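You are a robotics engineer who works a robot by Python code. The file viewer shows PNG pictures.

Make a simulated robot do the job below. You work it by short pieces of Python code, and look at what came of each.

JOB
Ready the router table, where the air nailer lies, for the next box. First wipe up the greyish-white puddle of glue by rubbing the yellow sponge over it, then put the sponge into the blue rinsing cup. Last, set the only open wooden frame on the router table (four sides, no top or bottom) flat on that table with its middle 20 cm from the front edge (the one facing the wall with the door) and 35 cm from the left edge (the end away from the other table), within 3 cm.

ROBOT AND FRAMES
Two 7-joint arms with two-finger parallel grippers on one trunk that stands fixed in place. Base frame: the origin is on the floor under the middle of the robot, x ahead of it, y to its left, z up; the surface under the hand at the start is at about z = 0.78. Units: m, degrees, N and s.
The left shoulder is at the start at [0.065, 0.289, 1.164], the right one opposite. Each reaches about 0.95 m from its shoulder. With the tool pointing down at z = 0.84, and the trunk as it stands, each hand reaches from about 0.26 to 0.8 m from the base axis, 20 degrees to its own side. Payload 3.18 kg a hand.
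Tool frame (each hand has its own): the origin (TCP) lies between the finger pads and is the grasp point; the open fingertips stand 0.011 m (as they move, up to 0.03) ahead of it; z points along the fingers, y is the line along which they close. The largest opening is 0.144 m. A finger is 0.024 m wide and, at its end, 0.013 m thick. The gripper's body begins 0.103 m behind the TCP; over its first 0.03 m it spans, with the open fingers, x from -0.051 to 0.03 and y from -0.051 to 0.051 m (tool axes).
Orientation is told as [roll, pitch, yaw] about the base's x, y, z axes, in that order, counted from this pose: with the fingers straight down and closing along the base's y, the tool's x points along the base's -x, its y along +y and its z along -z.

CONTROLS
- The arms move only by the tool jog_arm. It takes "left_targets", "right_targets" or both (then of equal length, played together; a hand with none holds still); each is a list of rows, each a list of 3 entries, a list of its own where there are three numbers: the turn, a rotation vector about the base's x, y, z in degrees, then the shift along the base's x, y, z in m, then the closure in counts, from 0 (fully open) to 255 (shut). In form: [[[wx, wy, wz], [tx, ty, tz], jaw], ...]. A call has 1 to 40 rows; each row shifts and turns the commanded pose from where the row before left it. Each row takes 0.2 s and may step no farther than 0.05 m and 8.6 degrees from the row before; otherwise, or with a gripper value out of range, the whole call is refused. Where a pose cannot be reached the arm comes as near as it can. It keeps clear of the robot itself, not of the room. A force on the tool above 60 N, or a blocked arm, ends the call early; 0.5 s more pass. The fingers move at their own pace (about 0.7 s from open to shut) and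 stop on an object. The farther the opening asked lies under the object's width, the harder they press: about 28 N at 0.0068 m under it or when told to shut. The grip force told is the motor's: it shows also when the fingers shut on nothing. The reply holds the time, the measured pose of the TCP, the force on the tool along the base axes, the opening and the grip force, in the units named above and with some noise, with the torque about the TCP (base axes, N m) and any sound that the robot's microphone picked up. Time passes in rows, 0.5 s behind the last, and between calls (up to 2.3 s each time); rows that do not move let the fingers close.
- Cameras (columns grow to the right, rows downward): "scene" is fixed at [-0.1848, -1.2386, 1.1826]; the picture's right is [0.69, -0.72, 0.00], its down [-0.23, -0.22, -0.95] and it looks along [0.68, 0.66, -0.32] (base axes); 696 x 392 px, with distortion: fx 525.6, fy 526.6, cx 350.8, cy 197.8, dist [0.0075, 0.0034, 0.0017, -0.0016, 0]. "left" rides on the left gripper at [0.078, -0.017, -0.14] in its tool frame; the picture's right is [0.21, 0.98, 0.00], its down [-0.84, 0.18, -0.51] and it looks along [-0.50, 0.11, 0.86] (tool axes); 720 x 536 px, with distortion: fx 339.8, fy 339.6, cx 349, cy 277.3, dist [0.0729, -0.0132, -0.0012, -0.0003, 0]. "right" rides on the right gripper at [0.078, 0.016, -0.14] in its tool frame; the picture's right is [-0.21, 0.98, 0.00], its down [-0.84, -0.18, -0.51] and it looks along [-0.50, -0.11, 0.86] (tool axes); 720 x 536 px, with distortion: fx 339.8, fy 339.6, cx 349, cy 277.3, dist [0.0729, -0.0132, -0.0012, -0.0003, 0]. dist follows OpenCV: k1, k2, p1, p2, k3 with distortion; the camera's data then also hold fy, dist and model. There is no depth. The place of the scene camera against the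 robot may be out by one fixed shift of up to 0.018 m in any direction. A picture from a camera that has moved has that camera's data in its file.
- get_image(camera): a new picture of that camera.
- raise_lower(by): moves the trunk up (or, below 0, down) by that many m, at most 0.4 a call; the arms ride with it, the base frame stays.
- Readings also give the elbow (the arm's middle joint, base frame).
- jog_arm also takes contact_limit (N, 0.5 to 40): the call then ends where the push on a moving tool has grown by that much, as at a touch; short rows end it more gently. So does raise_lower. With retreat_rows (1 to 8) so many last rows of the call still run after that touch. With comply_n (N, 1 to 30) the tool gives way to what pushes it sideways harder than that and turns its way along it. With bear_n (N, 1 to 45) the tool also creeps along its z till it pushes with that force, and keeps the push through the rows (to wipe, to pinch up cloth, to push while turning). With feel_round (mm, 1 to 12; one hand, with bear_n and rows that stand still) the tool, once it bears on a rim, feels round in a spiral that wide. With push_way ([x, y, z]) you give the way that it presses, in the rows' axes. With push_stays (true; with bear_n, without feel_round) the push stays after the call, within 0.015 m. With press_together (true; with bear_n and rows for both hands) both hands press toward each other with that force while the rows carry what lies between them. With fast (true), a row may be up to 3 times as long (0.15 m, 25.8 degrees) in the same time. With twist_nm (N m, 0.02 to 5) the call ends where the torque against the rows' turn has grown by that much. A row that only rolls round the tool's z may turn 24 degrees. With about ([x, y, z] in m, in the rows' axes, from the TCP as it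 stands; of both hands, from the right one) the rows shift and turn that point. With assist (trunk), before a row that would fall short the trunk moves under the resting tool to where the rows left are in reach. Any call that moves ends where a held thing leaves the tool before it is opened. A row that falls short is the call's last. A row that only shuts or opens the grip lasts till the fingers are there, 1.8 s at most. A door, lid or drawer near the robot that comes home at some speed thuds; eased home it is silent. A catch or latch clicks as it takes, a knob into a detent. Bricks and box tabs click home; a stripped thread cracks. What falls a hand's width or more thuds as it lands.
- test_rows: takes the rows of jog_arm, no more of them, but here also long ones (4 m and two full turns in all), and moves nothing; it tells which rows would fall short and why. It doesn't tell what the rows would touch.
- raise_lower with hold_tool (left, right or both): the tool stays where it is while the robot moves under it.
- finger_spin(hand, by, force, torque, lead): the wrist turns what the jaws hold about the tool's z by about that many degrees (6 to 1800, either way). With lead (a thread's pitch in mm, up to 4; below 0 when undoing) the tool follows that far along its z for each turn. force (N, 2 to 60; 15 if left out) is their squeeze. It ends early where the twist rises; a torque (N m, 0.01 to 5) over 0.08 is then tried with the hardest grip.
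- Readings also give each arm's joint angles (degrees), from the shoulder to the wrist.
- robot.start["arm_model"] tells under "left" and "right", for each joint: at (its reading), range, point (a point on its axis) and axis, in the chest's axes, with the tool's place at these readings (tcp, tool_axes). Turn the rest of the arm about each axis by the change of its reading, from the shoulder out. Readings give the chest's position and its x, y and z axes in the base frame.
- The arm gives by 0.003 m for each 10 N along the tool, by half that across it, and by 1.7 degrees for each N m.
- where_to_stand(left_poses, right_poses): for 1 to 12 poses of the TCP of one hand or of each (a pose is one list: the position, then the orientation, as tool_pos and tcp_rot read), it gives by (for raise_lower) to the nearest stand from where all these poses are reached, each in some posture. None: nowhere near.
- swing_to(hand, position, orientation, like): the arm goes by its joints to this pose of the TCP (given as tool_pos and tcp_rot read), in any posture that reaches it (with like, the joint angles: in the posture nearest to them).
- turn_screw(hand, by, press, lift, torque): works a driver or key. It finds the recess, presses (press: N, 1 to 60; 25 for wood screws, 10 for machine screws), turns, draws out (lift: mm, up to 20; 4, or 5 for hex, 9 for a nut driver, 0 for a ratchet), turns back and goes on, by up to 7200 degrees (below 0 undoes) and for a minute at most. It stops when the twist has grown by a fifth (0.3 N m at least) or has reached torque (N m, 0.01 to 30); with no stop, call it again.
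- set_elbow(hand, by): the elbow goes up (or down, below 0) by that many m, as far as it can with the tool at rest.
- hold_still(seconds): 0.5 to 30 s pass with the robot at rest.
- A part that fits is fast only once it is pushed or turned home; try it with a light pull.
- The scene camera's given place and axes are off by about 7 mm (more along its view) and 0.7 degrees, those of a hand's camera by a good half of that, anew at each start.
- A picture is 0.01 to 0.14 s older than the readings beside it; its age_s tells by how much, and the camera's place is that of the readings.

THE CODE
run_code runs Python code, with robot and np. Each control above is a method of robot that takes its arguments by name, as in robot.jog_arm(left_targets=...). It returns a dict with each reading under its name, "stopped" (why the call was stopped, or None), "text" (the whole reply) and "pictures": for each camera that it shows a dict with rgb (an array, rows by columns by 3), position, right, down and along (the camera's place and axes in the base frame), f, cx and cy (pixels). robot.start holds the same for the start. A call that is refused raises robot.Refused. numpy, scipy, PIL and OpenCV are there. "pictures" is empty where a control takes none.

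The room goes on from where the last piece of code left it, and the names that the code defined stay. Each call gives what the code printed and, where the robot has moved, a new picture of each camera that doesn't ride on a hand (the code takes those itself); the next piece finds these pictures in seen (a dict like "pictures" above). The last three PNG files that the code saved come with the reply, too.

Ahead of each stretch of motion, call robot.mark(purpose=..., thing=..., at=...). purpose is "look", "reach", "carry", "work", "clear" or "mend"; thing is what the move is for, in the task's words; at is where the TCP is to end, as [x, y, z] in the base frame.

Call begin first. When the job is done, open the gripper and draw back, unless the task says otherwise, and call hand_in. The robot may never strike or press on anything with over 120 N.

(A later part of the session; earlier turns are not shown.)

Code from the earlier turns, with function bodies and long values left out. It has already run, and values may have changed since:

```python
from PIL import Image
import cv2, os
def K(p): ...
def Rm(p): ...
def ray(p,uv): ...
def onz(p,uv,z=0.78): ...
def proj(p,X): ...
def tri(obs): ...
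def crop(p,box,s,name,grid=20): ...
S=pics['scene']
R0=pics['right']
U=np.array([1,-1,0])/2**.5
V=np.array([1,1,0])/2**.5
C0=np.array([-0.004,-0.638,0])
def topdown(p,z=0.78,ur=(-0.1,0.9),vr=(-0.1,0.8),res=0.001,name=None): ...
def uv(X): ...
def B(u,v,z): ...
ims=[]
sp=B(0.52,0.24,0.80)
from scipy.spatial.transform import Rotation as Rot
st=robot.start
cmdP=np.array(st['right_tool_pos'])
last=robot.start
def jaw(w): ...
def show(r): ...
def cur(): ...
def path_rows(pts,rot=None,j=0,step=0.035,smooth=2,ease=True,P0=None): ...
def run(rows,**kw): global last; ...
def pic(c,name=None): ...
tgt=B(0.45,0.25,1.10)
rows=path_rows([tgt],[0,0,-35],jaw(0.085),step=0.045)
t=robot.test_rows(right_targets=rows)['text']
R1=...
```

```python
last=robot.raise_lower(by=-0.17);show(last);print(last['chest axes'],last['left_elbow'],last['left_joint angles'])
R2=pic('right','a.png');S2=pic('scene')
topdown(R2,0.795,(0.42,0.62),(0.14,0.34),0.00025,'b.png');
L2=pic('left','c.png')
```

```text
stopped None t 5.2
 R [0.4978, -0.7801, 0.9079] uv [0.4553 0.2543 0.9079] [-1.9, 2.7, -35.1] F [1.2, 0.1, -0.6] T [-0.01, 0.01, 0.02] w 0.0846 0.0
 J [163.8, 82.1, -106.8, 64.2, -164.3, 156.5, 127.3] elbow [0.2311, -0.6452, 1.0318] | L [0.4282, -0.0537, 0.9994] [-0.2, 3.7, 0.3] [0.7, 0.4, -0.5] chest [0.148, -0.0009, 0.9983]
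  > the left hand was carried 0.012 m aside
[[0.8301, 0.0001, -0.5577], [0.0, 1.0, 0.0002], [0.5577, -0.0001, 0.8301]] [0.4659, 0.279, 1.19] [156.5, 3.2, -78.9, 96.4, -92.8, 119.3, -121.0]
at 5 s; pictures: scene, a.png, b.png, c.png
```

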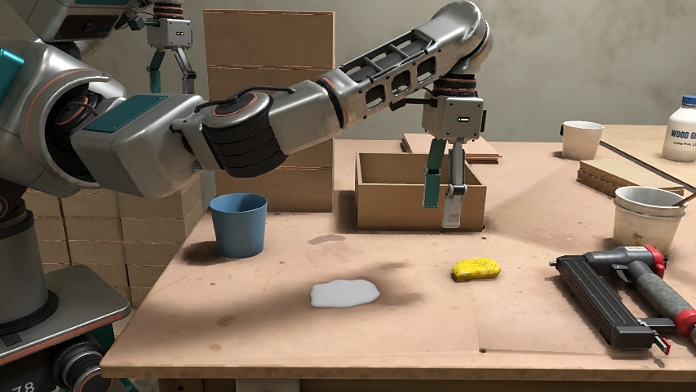

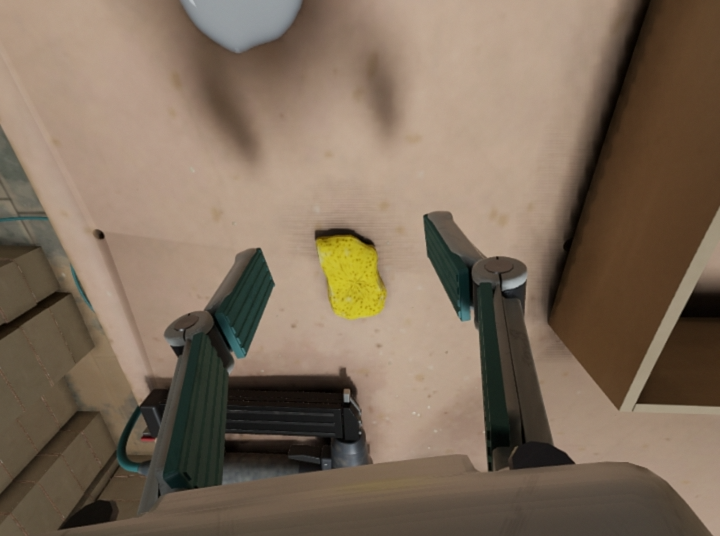

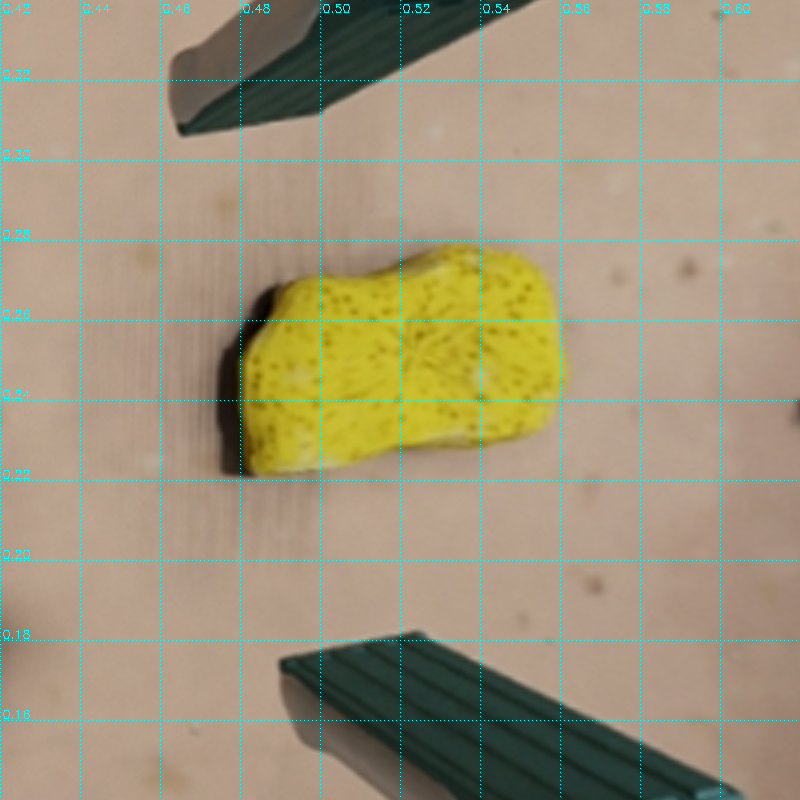

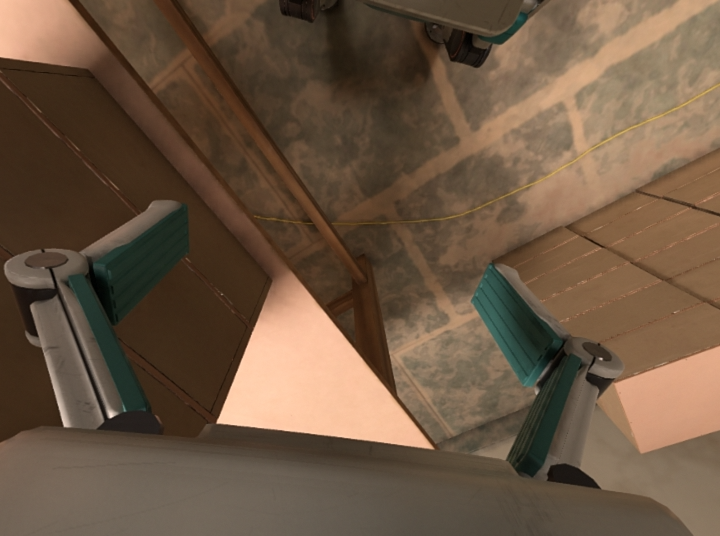

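```python
def blob(p,c,r=6):
    g=p['rgb'].astype(float).mean(2);x,y=int(round(c[0])),int(round(c[1]))
    w=g[y-r:y+r+1,x-r:x+r+1];bg=np.median(w);d=np.clip(bg-w-0.4*(bg-w.min()),0,None)
    yy,xx=np.mgrid[y-r:y+r+1,x-r:x+r+1];return np.array([(d*xx).sum()/d.sum(),(d*yy).sum()/d.sum()])
h=[(R0,blob(R0,(45,186))),(R1,blob(R1,(189,178))),(R2,blob(R2,(99,234),9))];print([x[1] for x in h]);X,e=tri(h);print('hole',uv(X),e)
for nm,g in (('s1',(0.608,0.272)),('s2',(0.583,0.189)),('s3',(0.481,0.291))):
    ob=[(p,blob(p,proj(p,B(*g,0.78))[0],5)) for p in (R1,R2)];X,e=tri(ob);print(nm,uv(X),e,[uv(onz(p,c)) for p,c in ob])
ob=[(R0,blob(R0,(348.5,347.4))),(R1,blob(R1,(546,183)))];X,e=tri(ob);print('inframe',uv(X),e)
# fingertips in tool frame
Tc=dict(R2);Tc.update(position=np.array([0.078,0.016,-0.14]),right=np.array([-0.2069,0.9783,0]),down=np.array([-0.8426,-0.1791,-0.508]),along=np.array([-0.4973,-0.1036,0.8614]))
def ony(c,y):
    o,d=ray(Tc,c);return o+d*(y-o[1])/d[1]
print('w .0846',ony((423.5,215),.0423),ony((427,254),.0423),ony((260,248),-.0423),ony((274.5,282),-.0423))
print('w .144',ony((498,214),.072),ony((497,260),.072),ony((194,273),-.072),ony((214,310),-.072))
crop(R2,(230,190,470,340),5,'a.png');crop(S2,(400,170,520,300),8,'b.png',10)
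print(proj(S2,np.array(last['right_tool_pos'])))
```

```text
[array([ 44.9686, 186.5255]), array([189.1145, 178.4563]), array([100.2606, 234.6698])]
hole [0.4807 0.0367 0.7805] [0.0001, 0.0021, 0.0021]
s1 [0.5946 0.2721 0.7919] [0.0007, 0.0007] [array([0.6006, 0.2719, 0.78  ]), array([0.6045, 0.2732, 0.78  ])]
s2 [0.5722 0.1909 0.7896] [0.0013, 0.0013] [array([0.5759, 0.1884, 0.78  ]), array([0.5798, 0.1893, 0.78  ])]
s3 [0.471  0.2867 0.8099] [0.0002, 0.0002] [array([0.4781, 0.2888, 0.78  ]), array([0.482 , 0.2898, 0.78  ])]
inframe [0.4998 0.5035 0.7841] [0.0005, 0.0005]
w .0846 [0.0061 0.0423 0.0364] [-0.0188  0.0423  0.0382] [ 0.0149 -0.0423  0.0138] [-0.0065 -0.0423  0.0158]
w .144 [0.0092 0.072  0.012 ] [-0.0155  0.072   0.0123] [ 0.0139 -0.072   0.0011] [-0.0085 -0.072   0.0017]
[[439.3893 197.73  ]]
at 5 s; pictures: a.png, b.png
```

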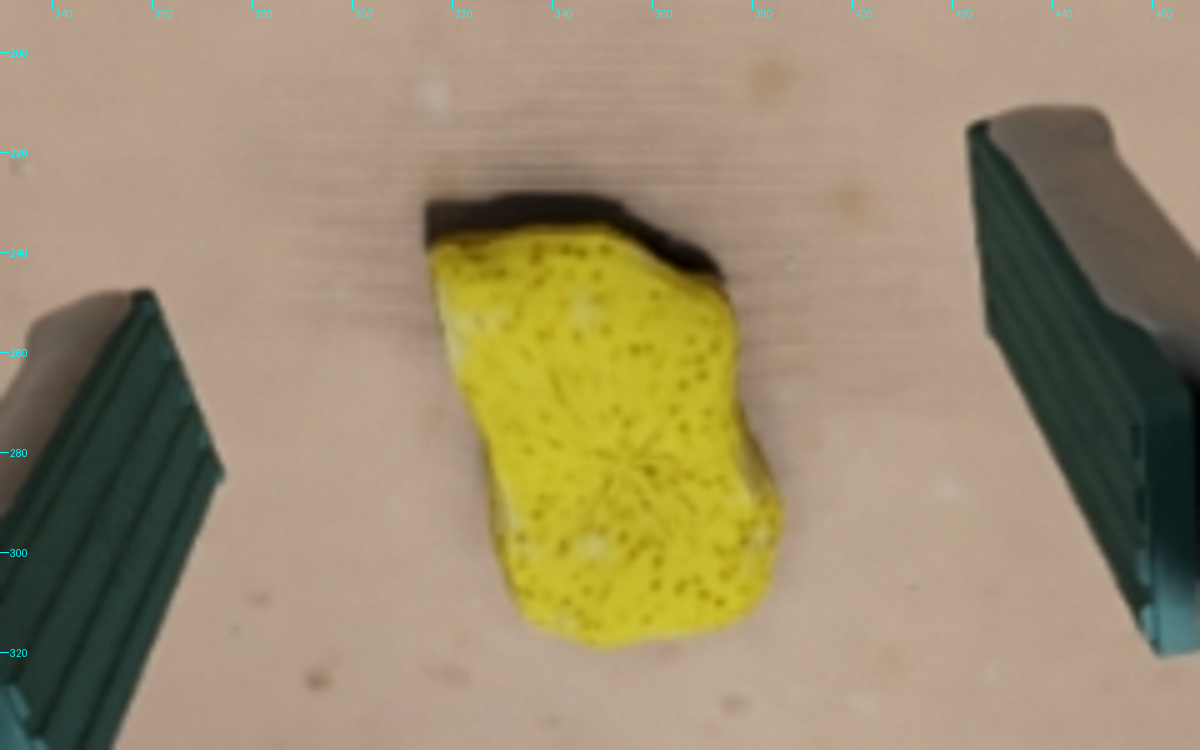

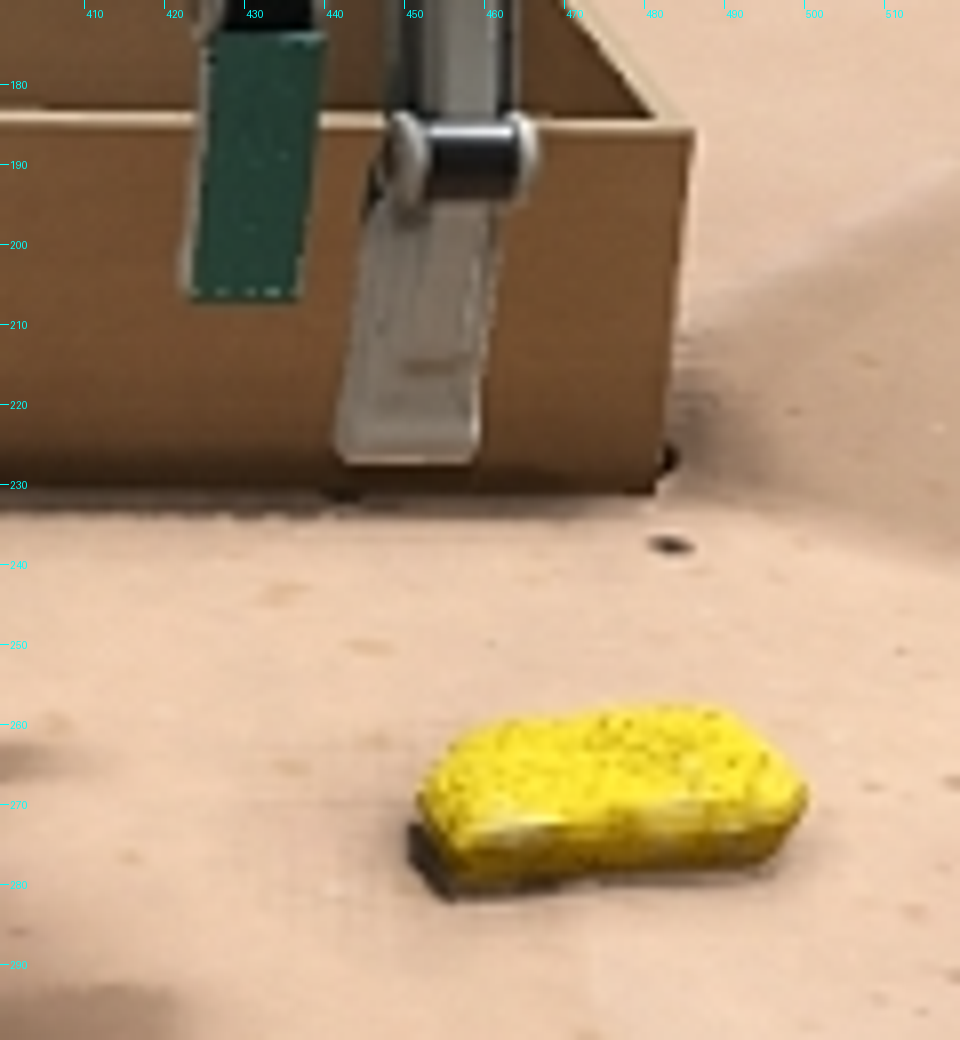

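```python
def multi(items,name):
    ims=[]
    for p,box,s in items:
        crop(p,box,s,'t.png',10);ims.append(np.array(Image.open('t.png')))
    os.remove('t.png');H=max(i.shape[0] for i in ims)
    Image.fromarray(np.hstack([np.pad(i,((0,H-i.shape[0]),(0,4),(0,0))) for i in ims])).save(name)
multi([(S,(255,35,360,100),10)],'a.png')
multi([(R0,(480,195,540,275),8),(R0,(170,255,230,330),8)],'b.png')
multi([(R2,(535,305,645,425),6),(R1,(495,0,590,40),6)],'c.png')
```

```text
at 5 s; pictures: a.png, b.png, c.png
```

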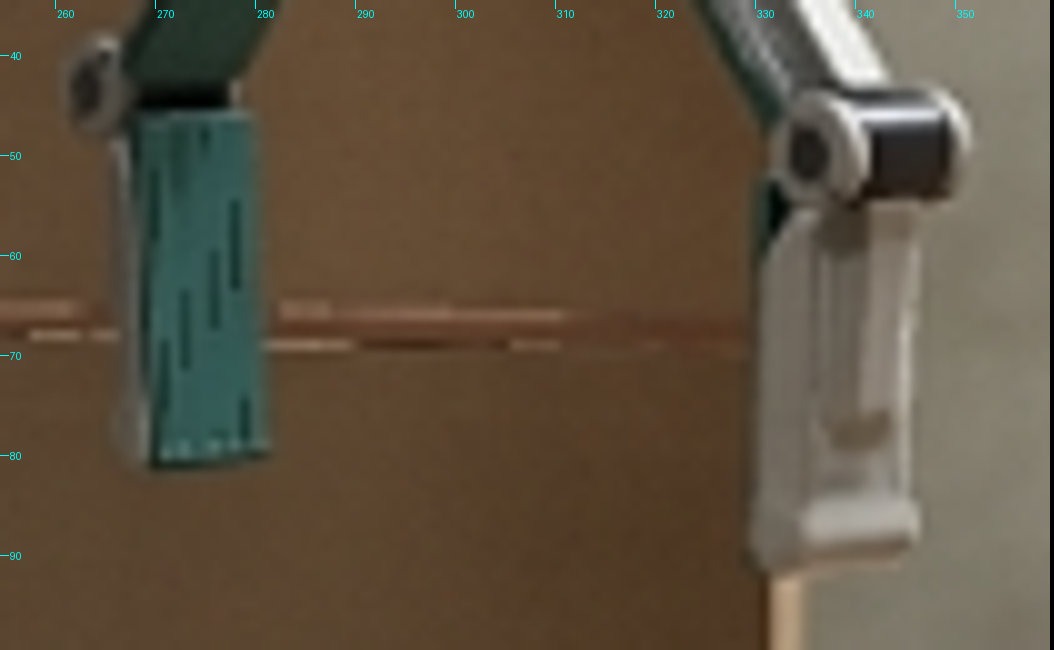

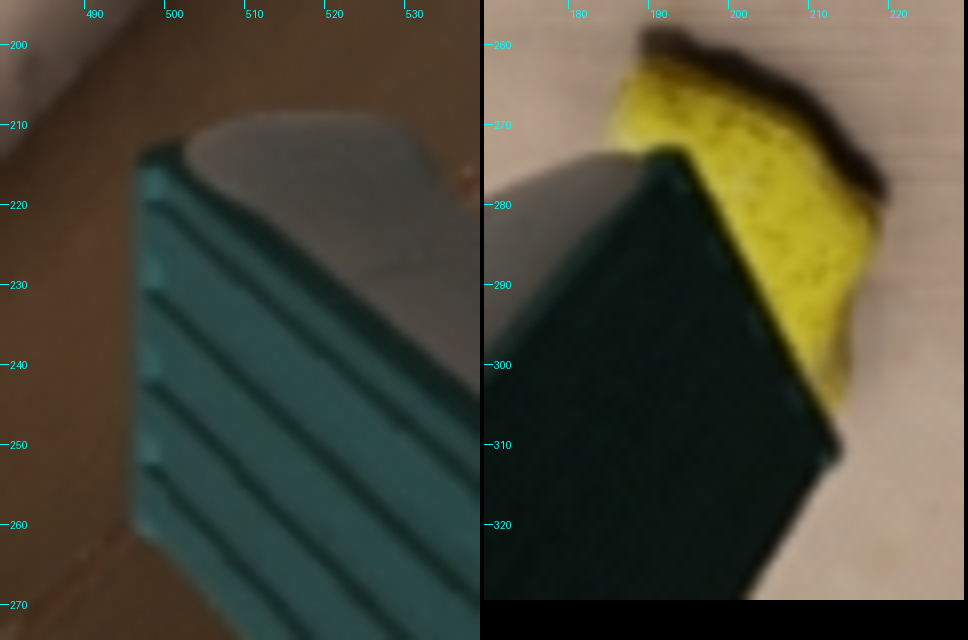

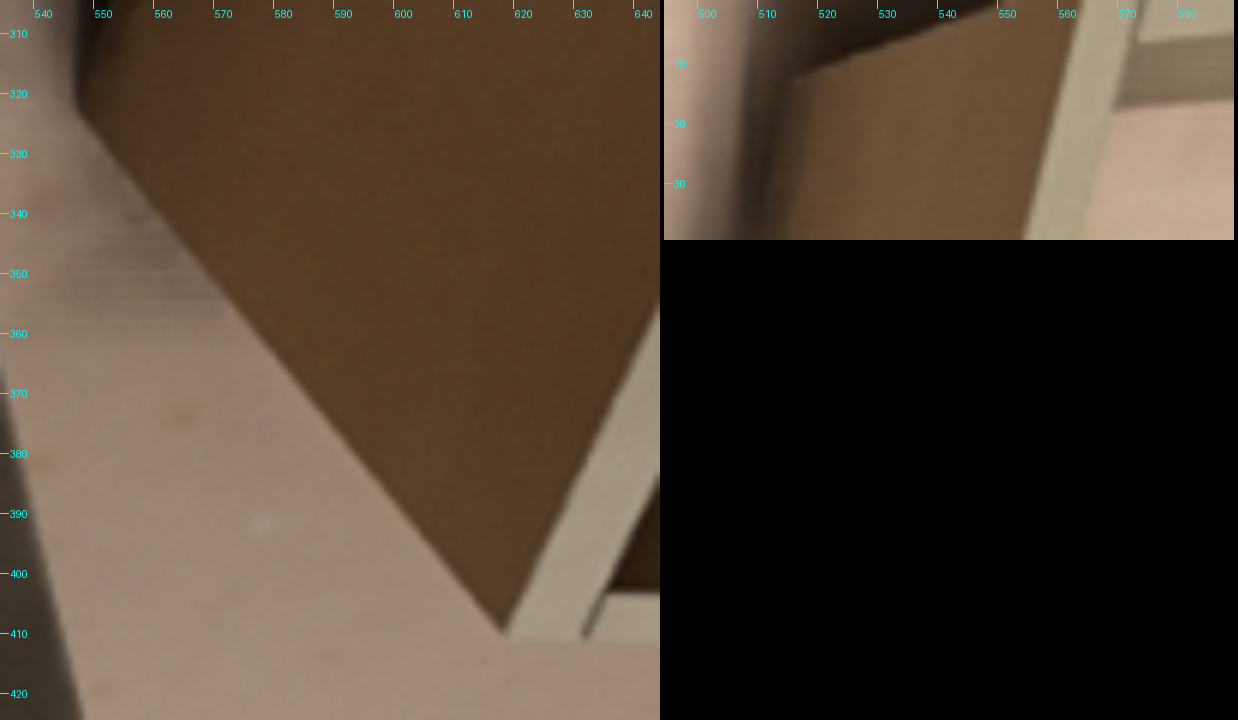

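```python
from scipy.optimize import least_squares
def adj(p,x):
    q=dict(p);M=Rm(p);uu,_,vt=np.linalg.svd(M);M=uu@vt
    q['position']=np.array(p['position'])+M.T@x[3:6];M2=Rot.from_rotvec(x[:3]).as_matrix()@M
    q['right'],q['down'],q['along']=M2;return q
T0=np.diag([-1,1,-1.])
def toolM(rot): return Rot.from_euler('xyz',rot,degrees=True).as_matrix()@T0
pose0=(np.array(st['right_tool_pos']),toolM(st['right_tcp_rot']));pose2=(np.array(last['right_tool_pos']),toolM(last['right_tcp_rot']))
for P,p in ((pose0,R0),(pose2,R2)): print(P[1].T@(p['position']-P[0]),Rm(p)@P[1])
Tc['position']=(pose0[1].T@(R0['position']-pose0[0])+pose2[1].T@(R2['position']-pose2[0]))/2
feat={ # name:(on table?, obs)
'hole':(1,[('S',blob(S,(482.3,350.3),5)),('R0',h[0][1]),('R1',h[1][1]),('R2',(99,234.3))]),
'hole2':(1,[('S',(483.3,237.6)),('R0',(273.3,347.2))]),
'spot':(1,[('S',blob(S,(282,262.3),4)),('R0',(332.7,95.2))]),
'inframe':(1,[('R0',ob[0][1]),('R1',ob[1][1])]),
'FLtop':(0,[('S',(357.6,184.3)),('R0',(373.8,283))]),
'FRtop':(0,[('S',(486.2,186)),('R0',(278.6,400)),('R2',(618.3,410.6))]),
'BRtop':(0,[('S',(459.3,153.2)),('R0',(408.8,454.3))]),
'FLbot':(1,[('S',(356.8,230)),('R0',(369.8,248.5)),('R1',(516,12.5))]),
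'FRbot':(1,[('S',(481.3,231)),('R0',(289,354)),('R2',(547,323))]),
'stack':(1,[('S',(331.5,212)),('R0',(445.8,253))]),
's2':(1,[('R1',blob(R1,proj(R1,B(.576,.188,.78))[0],4)),('R2',(293,325.5))]),
's3':(1,[('R1',blob(R1,proj(R1,B(.478,.289,.78))[0],6)),('R2',(383.3,204.3))]),
}
cams=dict(S=S,R0=R0,R1=R1,R2=R2);names=list(feat)
X0=np.array([tri([(cams[c],o) for c,o in feat[n][1]])[0] for n in names])
def res(x):
    xs,xh=x[:6],x[6:12];zt,z1,z2,hw=x[12:16];Xs=x[16:].reshape(-1,3)
    cc={k:adj(p,xs if k=='S' else xh) for k,p in cams.items()};T=adj(Tc,xh);r=[]
    for n,X in zip(names,Xs):
        for c,o in feat[n][1]: r+=list((proj(cc[c],X)[0]-o)/0.7)
        if feat[n][0]: r.append((X[2]-zt)/0.0005)
    for X,o in (((hw,.0718,z1),(496.3,213.8)),((-hw,.0718,z1),(496,261)),((hw,-.0718,z1),(194.7,272.8)),((-hw,-.0718,z1),(214.7,311)),((hw,.0423,z2),(422.8,215)),((-hw,.0423,z2),(427,255.5)),((hw,-.0423,z2),(260,247.5)),((-hw,-.0423,z2),(274.7,284.5))):
        r+=list((proj(T,X)[0]-o)/1.0)
    for P,X,o in ((pose0,(hw,.0718,z1),(269.5,81.5)),(pose0,(-hw,.0718,z1),(281.7,80.5)),(pose2,(hw,.0423,z2),(423,207.3)),(pose2,(-hw,.0423,z2),(436.5,207.2))):
        r+=list((proj(cc['S'],P[0]+P[1]@np.array(X))[0]-o)/0.7)
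    r+=list(xs[:3]/np.radians(.5))+list(xs[3:]/.009)+list(xh[:3]/np.radians(.3))+list(xh[3:]/.003)+[(z1-.011)/.001,(hw-.012)/.001,(zt-.78)/.005]
    return np.array(r)
sol=least_squares(res,np.r_[np.zeros(12),.78,.011,.025,.012,X0.ravel()],x_scale=0.01)
x=sol.x;sd=np.sqrt(np.diag(np.linalg.inv(sol.jac.T@sol.jac)))
print(np.degrees(x[:3]),x[3:6],np.degrees(x[6:9]),x[9:12],x[12:16],sd[12:16],np.sqrt((sol.fun**2).mean()),abs(sol.fun).max())
for n,X in zip(names,x[16:].reshape(-1,3)):print(n,uv(X))
XS,XH=x[:6].copy(),x[6:12].copy();ZT=x[12]
ims=[]
for z in (ZT,ZT+0.012,ZT+0.022):
    topdown(adj(S,XS),z,(0.44,0.6),(0.16,0.32),0.0004,'t1.png');topdown(adj(R2,XH),z,(0.44,0.6),(0.16,0.32),0.0004,'t2.png')
    ims.append(np.vstack([np.array(Image.open('t1.png')),np.array(Image.open('t2.png'))]))
os.remove('t1.png');os.remove('t2.png')
Image.fromarray(np.hstack(ims)).save('a.png')
topdown(adj(S,XS),ZT,name='b.png');topdown(adj(R0,XH),ZT,name='c.png');
```

```text
[ 0.0795  0.0164 -0.1392] [[-0.2069  0.9783 -0.0013]
 [-0.8435 -0.1791 -0.5065]
 [-0.4958 -0.1036  0.8623]]
[ 0.0772  0.0169 -0.1396] [[-0.2091  0.9779  0.001 ]
 [-0.8434 -0.1798 -0.5063]
 [-0.495  -0.1067  0.8623]]
[0.9069 0.5975 0.7393] [ 0.0092 -0.013   0.011 ] [-0.0284  0.5161  0.2926] [ 0.004  -0.0018  0.0036] [0.7785 0.0103 0.0272 0.0118] [0.0013 0.0009 0.0011 0.0002] 2.0953082232811195 13.907721812895002
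hole [0.4819 0.036  0.7783]
hole2 [0.5704 0.3946 0.7785]
spot [0.1926 0.2816 0.7786]
inframe [0.5    0.5028 0.7785]
FLtop [0.3255 0.4259 0.8746]
FRtop [0.5744 0.4274 0.8733]
BRtop [0.5694 0.668  0.8729]
FLbot [0.3242 0.4254 0.7788]
FRbot [0.573  0.4257 0.7784]
stack [0.2724 0.5214 0.7786]
s2 [0.5769 0.1902 0.7785]
s3 [0.465  0.2802 0.7781]
at 5 s; pictures: a.png, b.png, c.png
```

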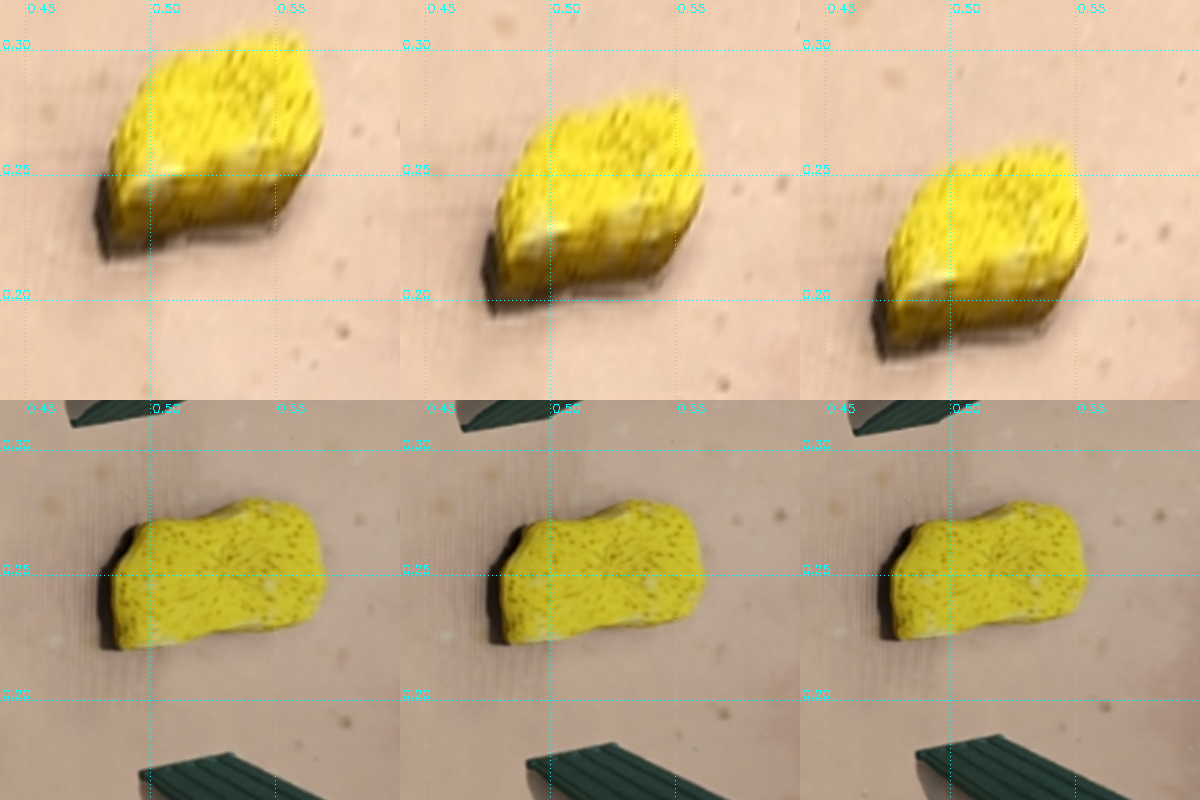

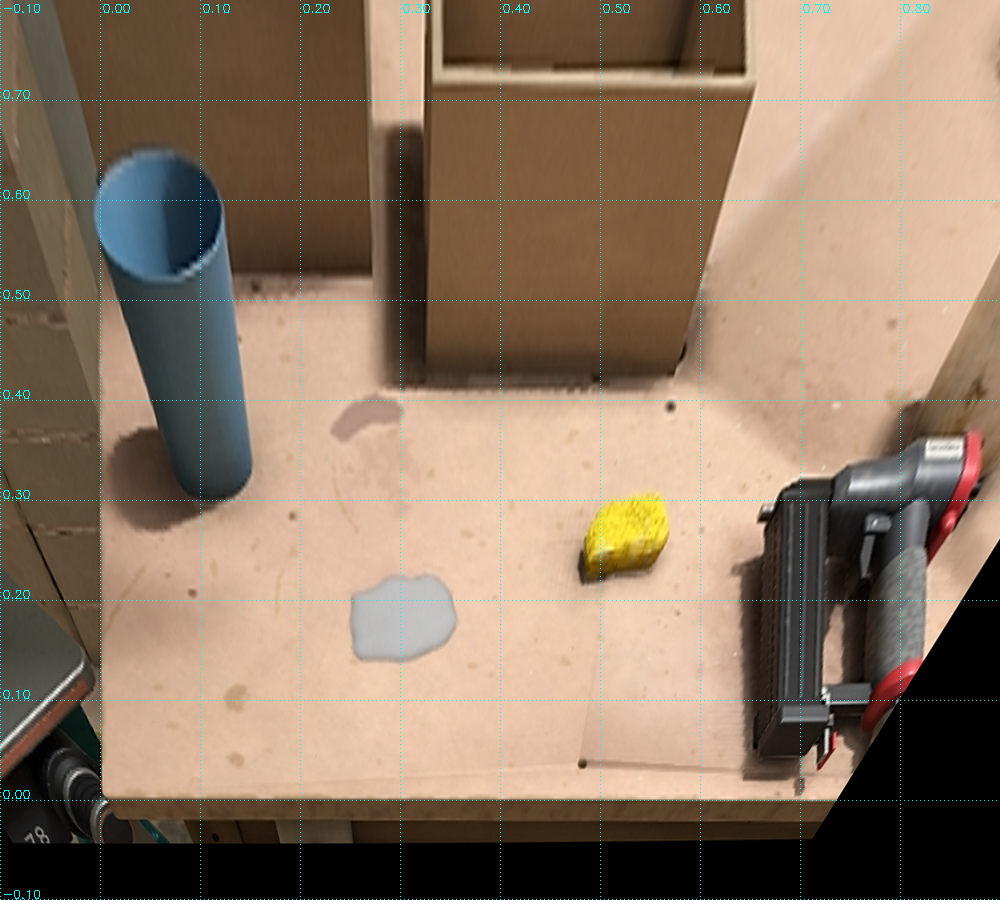

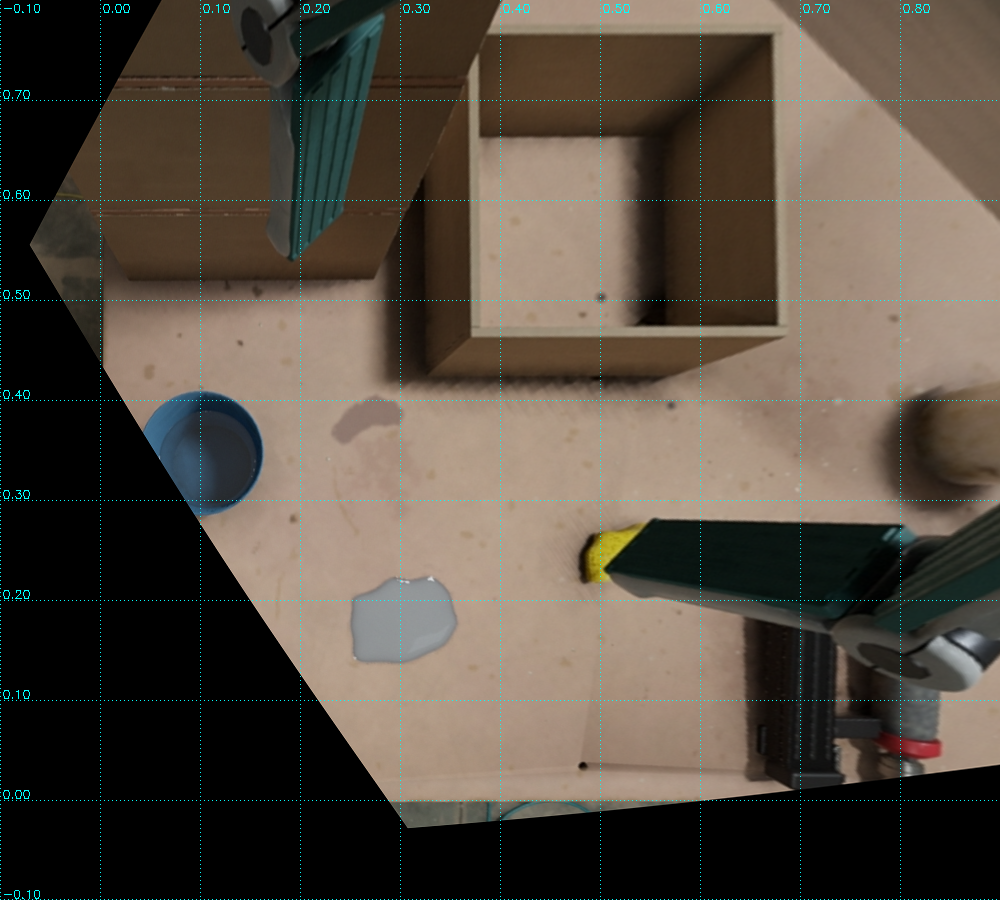

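```python
feat.pop('s3');names=list(feat)
X0=np.array([tri([(cams[c],o) for c,o in feat[n][1]])[0] for n in names])
sol=least_squares(res,np.r_[np.zeros(12),.78,.011,.025,.012,X0.ravel()],x_scale=0.01,loss='soft_l1',f_scale=1.5)
x=sol.x;sd=np.sqrt(np.diag(np.linalg.inv(sol.jac.T@sol.jac)))
print(np.degrees(x[:3]),x[3:6],np.degrees(x[6:9]),x[9:12],x[12:16],sd[12:16],np.sqrt((sol.fun**2).mean()),abs(sol.fun).max())
for n,X in zip(names,x[16:].reshape(-1,3)):print(n,uv(X))
XS,XH=x[:6].copy(),x[6:12].copy();ZT=x[12]
Sa=adj(S,XS);R2a=adj(R2,XH)
for n,a,b in (('white spot',(485.7,265.7),(348,298.6)),('corner',(456.5,275.5),(315.5,240))):
    X,e=tri([(Sa,a),(R2a,b)]);print(n,uv(X),e)
P,Rr=cur()
def test_long(way,j=100):
    P,Rr=cur();rows=[]
    for p,rot in way:
        R_=Rot.from_euler('xyz',rot,degrees=True);rows.append([(R_*Rr.inv()).as_rotvec(degrees=True).tolist(),(p-P).tolist(),j]);P,Rr=p,R_
    print(robot.test_rows(right_targets=rows)['text'])
o=[0,0,-35.5]
test_long([(B(.519,.25,.85),o),(B(.519,.25,.812),o),(B(.519,.25,.83),o),(B(.36,.21,.81),o),(B(.25,.21,.81),o),(B(.25,.14,.81),o),(B(.36,.14,.81),o),(B(.25,.2,.94),o),(B(.113,.334,.94),o),(B(.113,.334,.87),o),(B(.113,.334,.94),o),(B(.45,.43,.94),[0,0,-45]),(B(.45,.43,.85),[0,0,-45]),(B(.35,.08,.85),[0,0,-45])])
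```

```text
[ 0.8666 -0.0398  0.9451] [ 0.     -0.013   0.0123] [ 0.7057  0.1838 -0.1535] [ 0.0028 -0.0043  0.0036] [0.7782 0.0107 0.0271 0.0119] [0.0014 0.001  0.0012 0.0002] 0.6487386532623838 2.3524518091993105
hole [0.4822 0.039  0.7779]
hole2 [0.5746 0.3982 0.7783]
spot [0.194  0.2856 0.7782]
inframe [0.5057 0.5071 0.7782]
FLtop [0.3277 0.429  0.8744]
FRtop [0.5775 0.429  0.8742]
BRtop [0.5764 0.6743 0.8747]
FLbot [0.3281 0.4288 0.7783]
FRbot [0.5773 0.4283 0.7782]
stack [0.2757 0.5268 0.7782]
s2 [0.5797 0.1908 0.7782]
white spot [0.5388 0.2476 0.7942] [0.0004, 0.0004]
corner [0.4855 0.223  0.7885] [0.0004, 0.0004]
right hand would fall short: row 9, 10, 11, 12 (row 9: joint 6, 7 at its end (1 is at the shoulder); short by 0.027 m and 0.0 degrees; another posture of the arm reaches the last pose; with assist the robot looks for a place from which the rows are in reach)
at 5 s; pictures: scene
```

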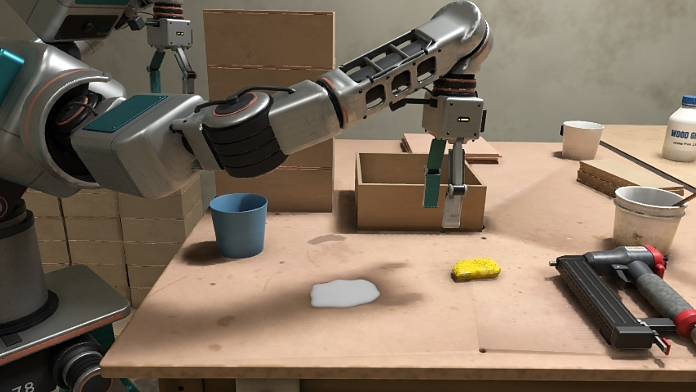

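```python
im=topdown(R2a,0.791,(0.44,0.6),(0.16,0.32),0.0004).astype(int)
m=(im[...,0]-im[...,2]>90);ys,xs=np.nonzero(m)
rc=cv2.minAreaRect(np.c_[0.44+xs*0.0004,0.32-ys*0.0004].astype(np.float32)*1000);print(rc)
su,sv=np.array(rc[0])/1000
G=B(su,sv,0.8145)
rows=path_rows([B(su,sv,0.86),G],[0,0,-36],jaw(0.07),step=0.03)
t=robot.test_rows(right_targets=rows)['text'];print(len(rows),t)
if 'every row' in t and abs(su-.52)<.006 and abs(sv-.25)<.006:
    robot.mark(purpose='reach',thing='yellow sponge',at=G.tolist())
    run(rows)
    R3=pic('right','a.png');S3=pic('scene');crop(S3,(425,215,535,305),9,'b.png',10)
```

```text
((521.4818115234375, 253.2373504638672), (82.282958984375, 50.77531051635742), 7.54940128326416)
7 every row is in reach
stopped None t 7.3
 R [0.5449, -0.8279, 0.8127] uv [0.5224 0.2539 0.8127] [-0.3, 0.4, -35.7] F [-1.5, -0.6, 1.1] T [-0.01, -0.01, -0.02] w 0.0695 0.0
 J [137.3, 77.1, -93.4, 48.1, -137.7, 123.8, 143.1] elbow [0.2751, -0.6339, 1.0101] | L [0.4281, -0.0534, 0.9992] [-0.2, 3.7, 0.3] [-0.9, 0.0, 0.2] chest [0.1477, -0.0008, 0.9983]
  > right joints allow a turn about the tool's z of: [30.0, -320.0]
at 7 s; pictures: scene, a.png, b.png
```

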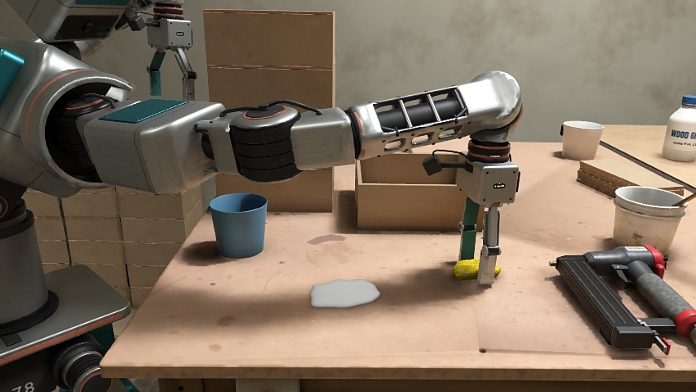

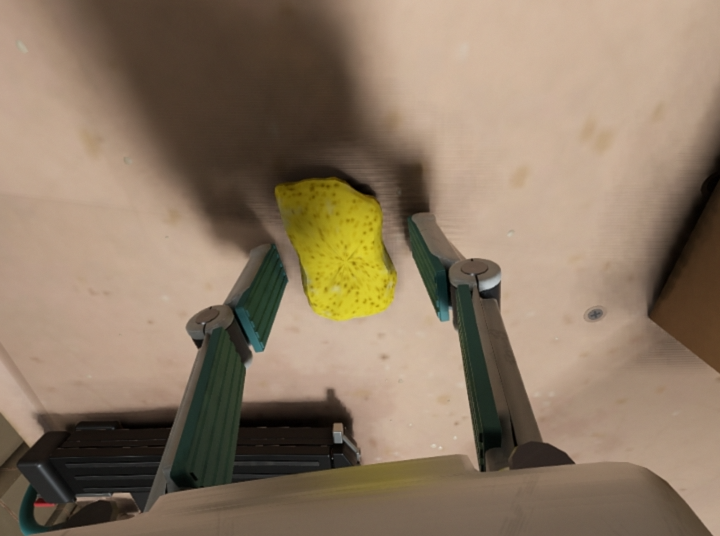

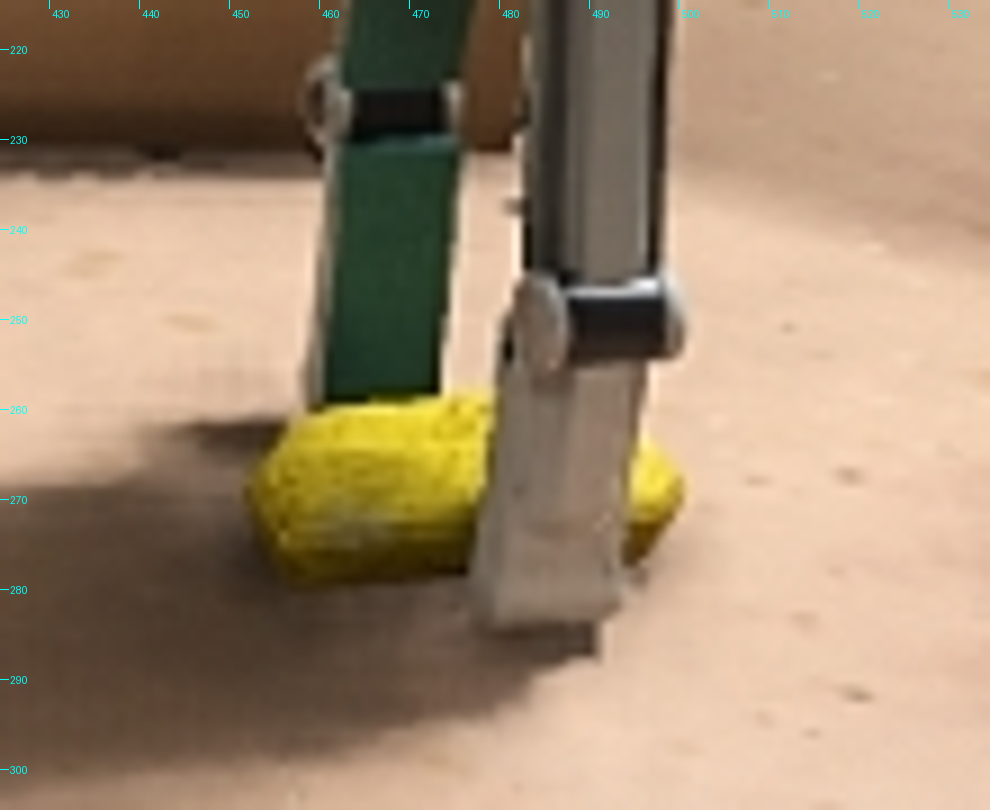

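```python
JS=jaw(0.036)
run([[[0,0,0],[0,0,0],JS]]*2)
R4=pic('right','a.png');S4=pic('scene');crop(S4,(425,215,535,305),9,'b.png',10)
topdown(adj(R0,XH),ZT,(0.2,0.4),(0.08,0.28),0.00025,'c.png');
```

```text
stopped None t 8.2
 R [0.5449, -0.8279, 0.8129] uv [0.5224 0.2539 0.8129] [-0.3, 0.4, -35.7] F [0.3, 0.2, 0.2] T [0.01, 0.0, -0.01] w 0.0362 2.7
 J [137.3, 77.1, -93.4, 48.1, -137.7, 123.8, 143.1] elbow [0.2751, -0.6339, 1.0101] | L [0.428, -0.0534, 0.9991] [-0.2, 3.7, 0.3] [0.1, -0.8, -0.2] chest [0.1477, -0.0008, 0.9983]
  > right joints allow a turn about the tool's z of: [30.0, -320.0]
at 8 s; pictures: scene, a.png, b.png, c.png
```

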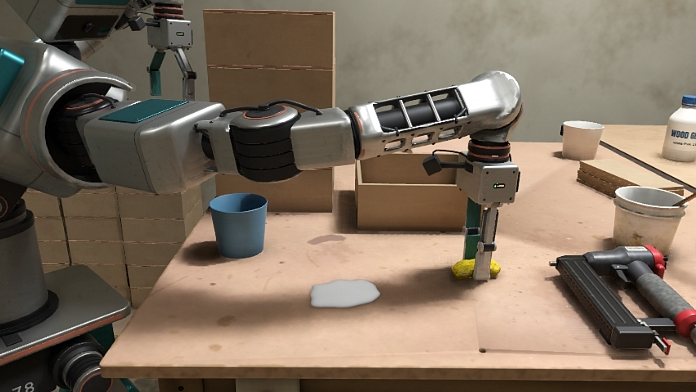

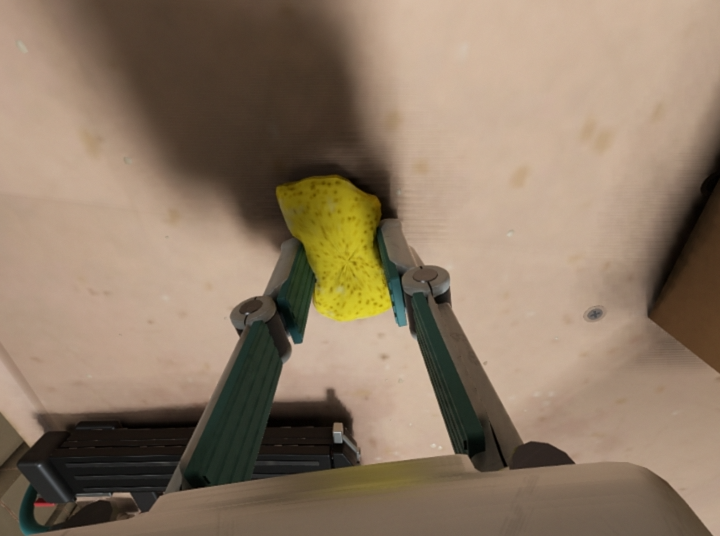

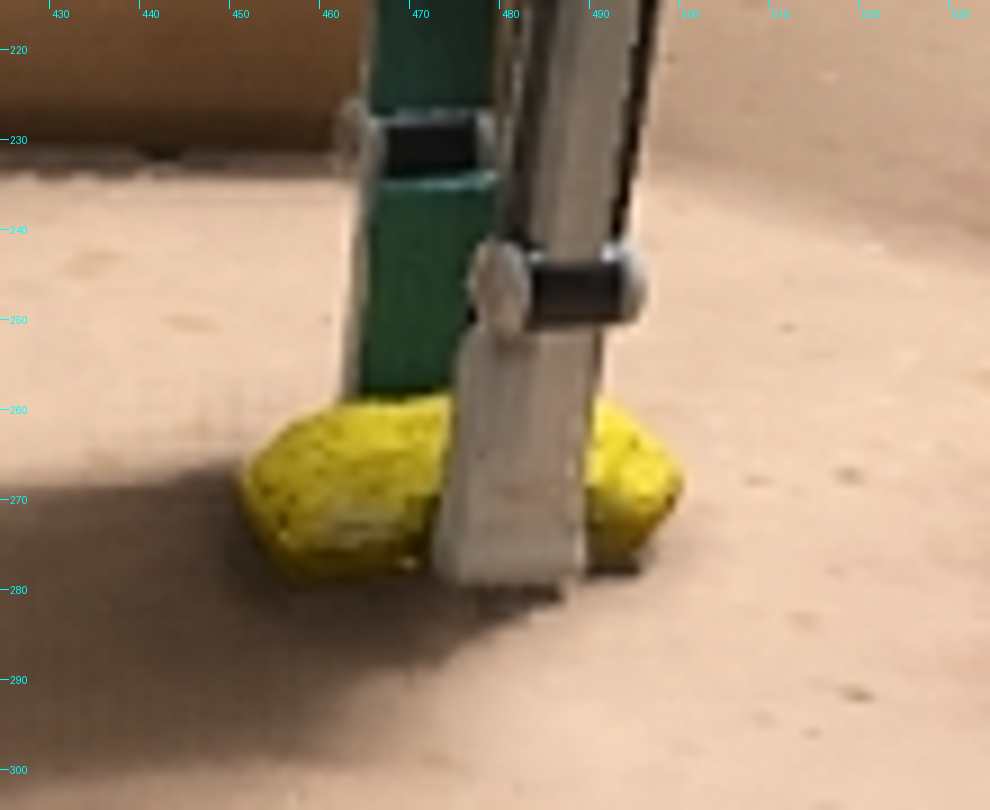

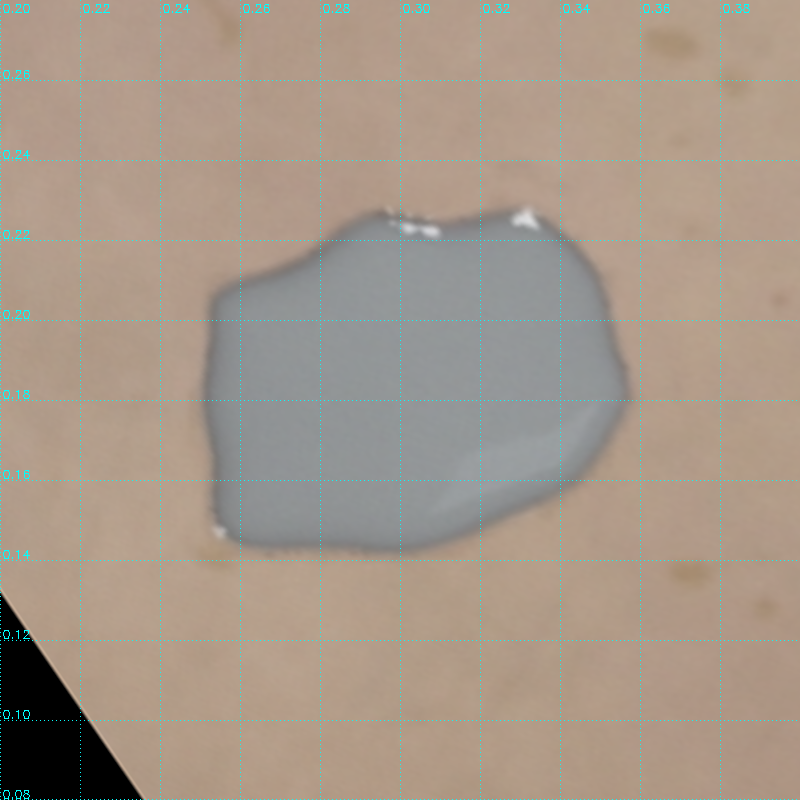

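```python
JS=jaw(0.025)
run([[[0,0,0],[0,0,0],JS]]*2)
R4=pic('right','a.png');S4=pic('scene');crop(S4,(425,215,535,305),9,'b.png',10)
```

```text
stopped None t 9.2
 R [0.5449, -0.8279, 0.8129] uv [0.5224 0.2539 0.8129] [-0.3, 0.4, -35.7] F [-0.1, 0.4, 0.0] T [0.01, 0.04, 0.01] w 0.0254 4.3
 J [137.3, 77.1, -93.4, 48.1, -137.7, 123.8, 143.1] elbow [0.2742, -0.6398, 1.0113] | L [0.428, -0.0534, 0.999] [-0.2, 3.7, 0.3] [0.4, -0.3, -1.0] chest [0.1477, -0.0008, 0.9983]
  > right joints allow a turn about the tool's z of: [30.0, -320.0]
at 11 s; pictures: scene, a.png, b.png
```

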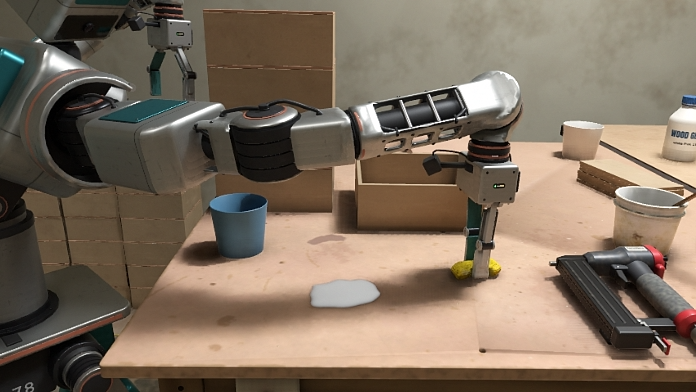

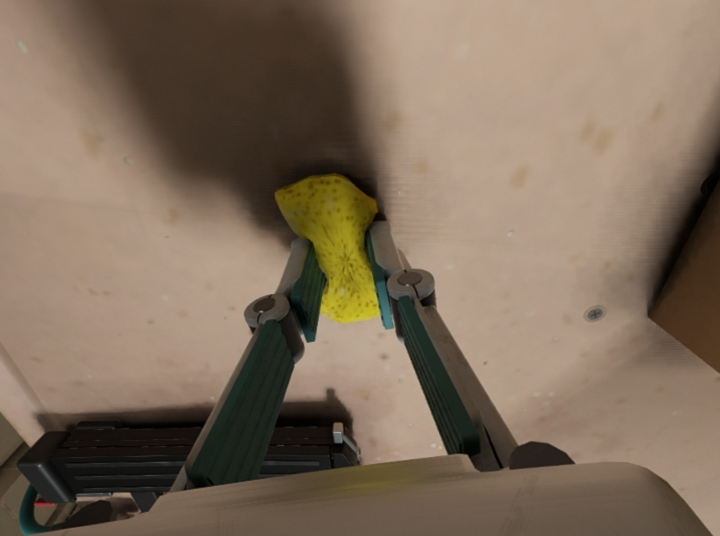

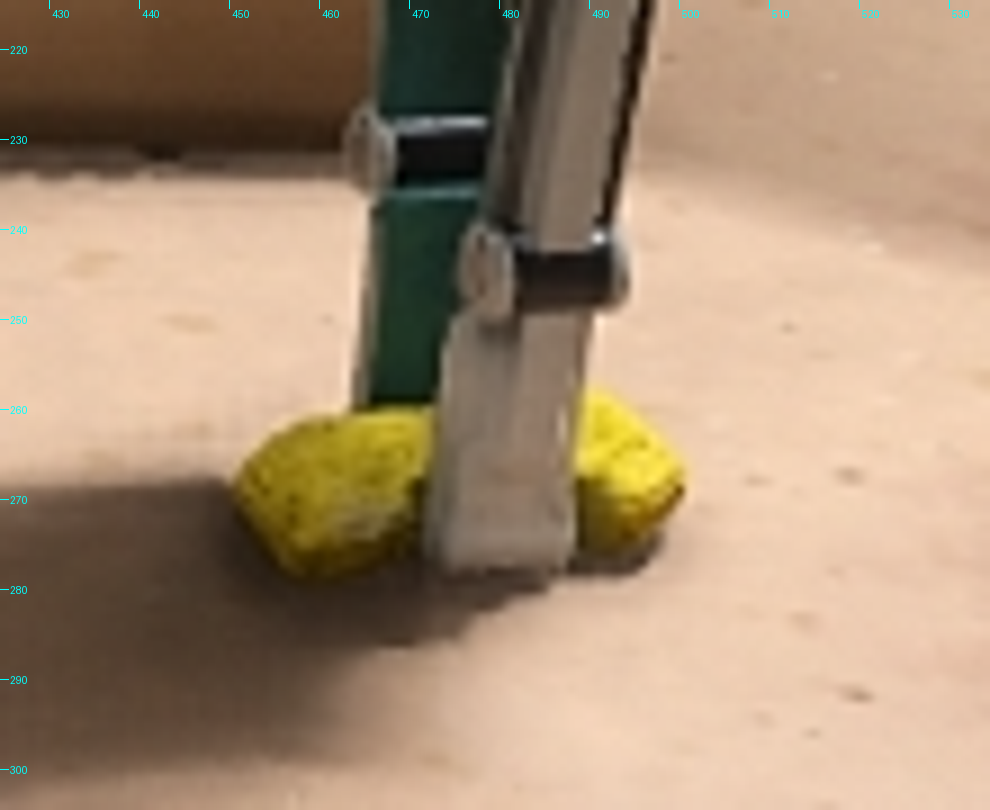

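```python
W0=B(0.335,0.252,0.811)
robot.mark(purpose='carry',thing='yellow sponge',at=W0.tolist())
rows=path_rows([B(0.515,0.254,0.845),B(0.34,0.252,0.845),W0],[0,0,-40],JS,step=0.035)+[[[0,0,0],[0,0,0],JS]]*3
run(rows)
R5=pic('right','a.png');S5=pic('scene');crop(S5,(295,225,425,320),8,'b.png',10)
```

```text
stopped None t 14.2
 R [0.4087, -0.6947, 0.8146] uv [0.3319 0.2517 0.8146] [-0.1, -0.1, -40.0] F [0.4, 1.0, -0.7] T [-0.01, 0.03, 0.0] w 0.0254 4.1
 J [141.3, 107.2, -88.9, 104.1, -143.2, 137.9, 164.3] elbow [0.09, -0.6436, 0.9611] | L [0.428, -0.0534, 0.999] [-0.2, 3.7, 0.3] [-0.9, -0.1, 1.0] chest [0.1504, 0.0001, 0.9948]
  > right joints allow a turn about the tool's z of: [20.0, -350.0]
at 14 s; pictures: scene, a.png, b.png
```

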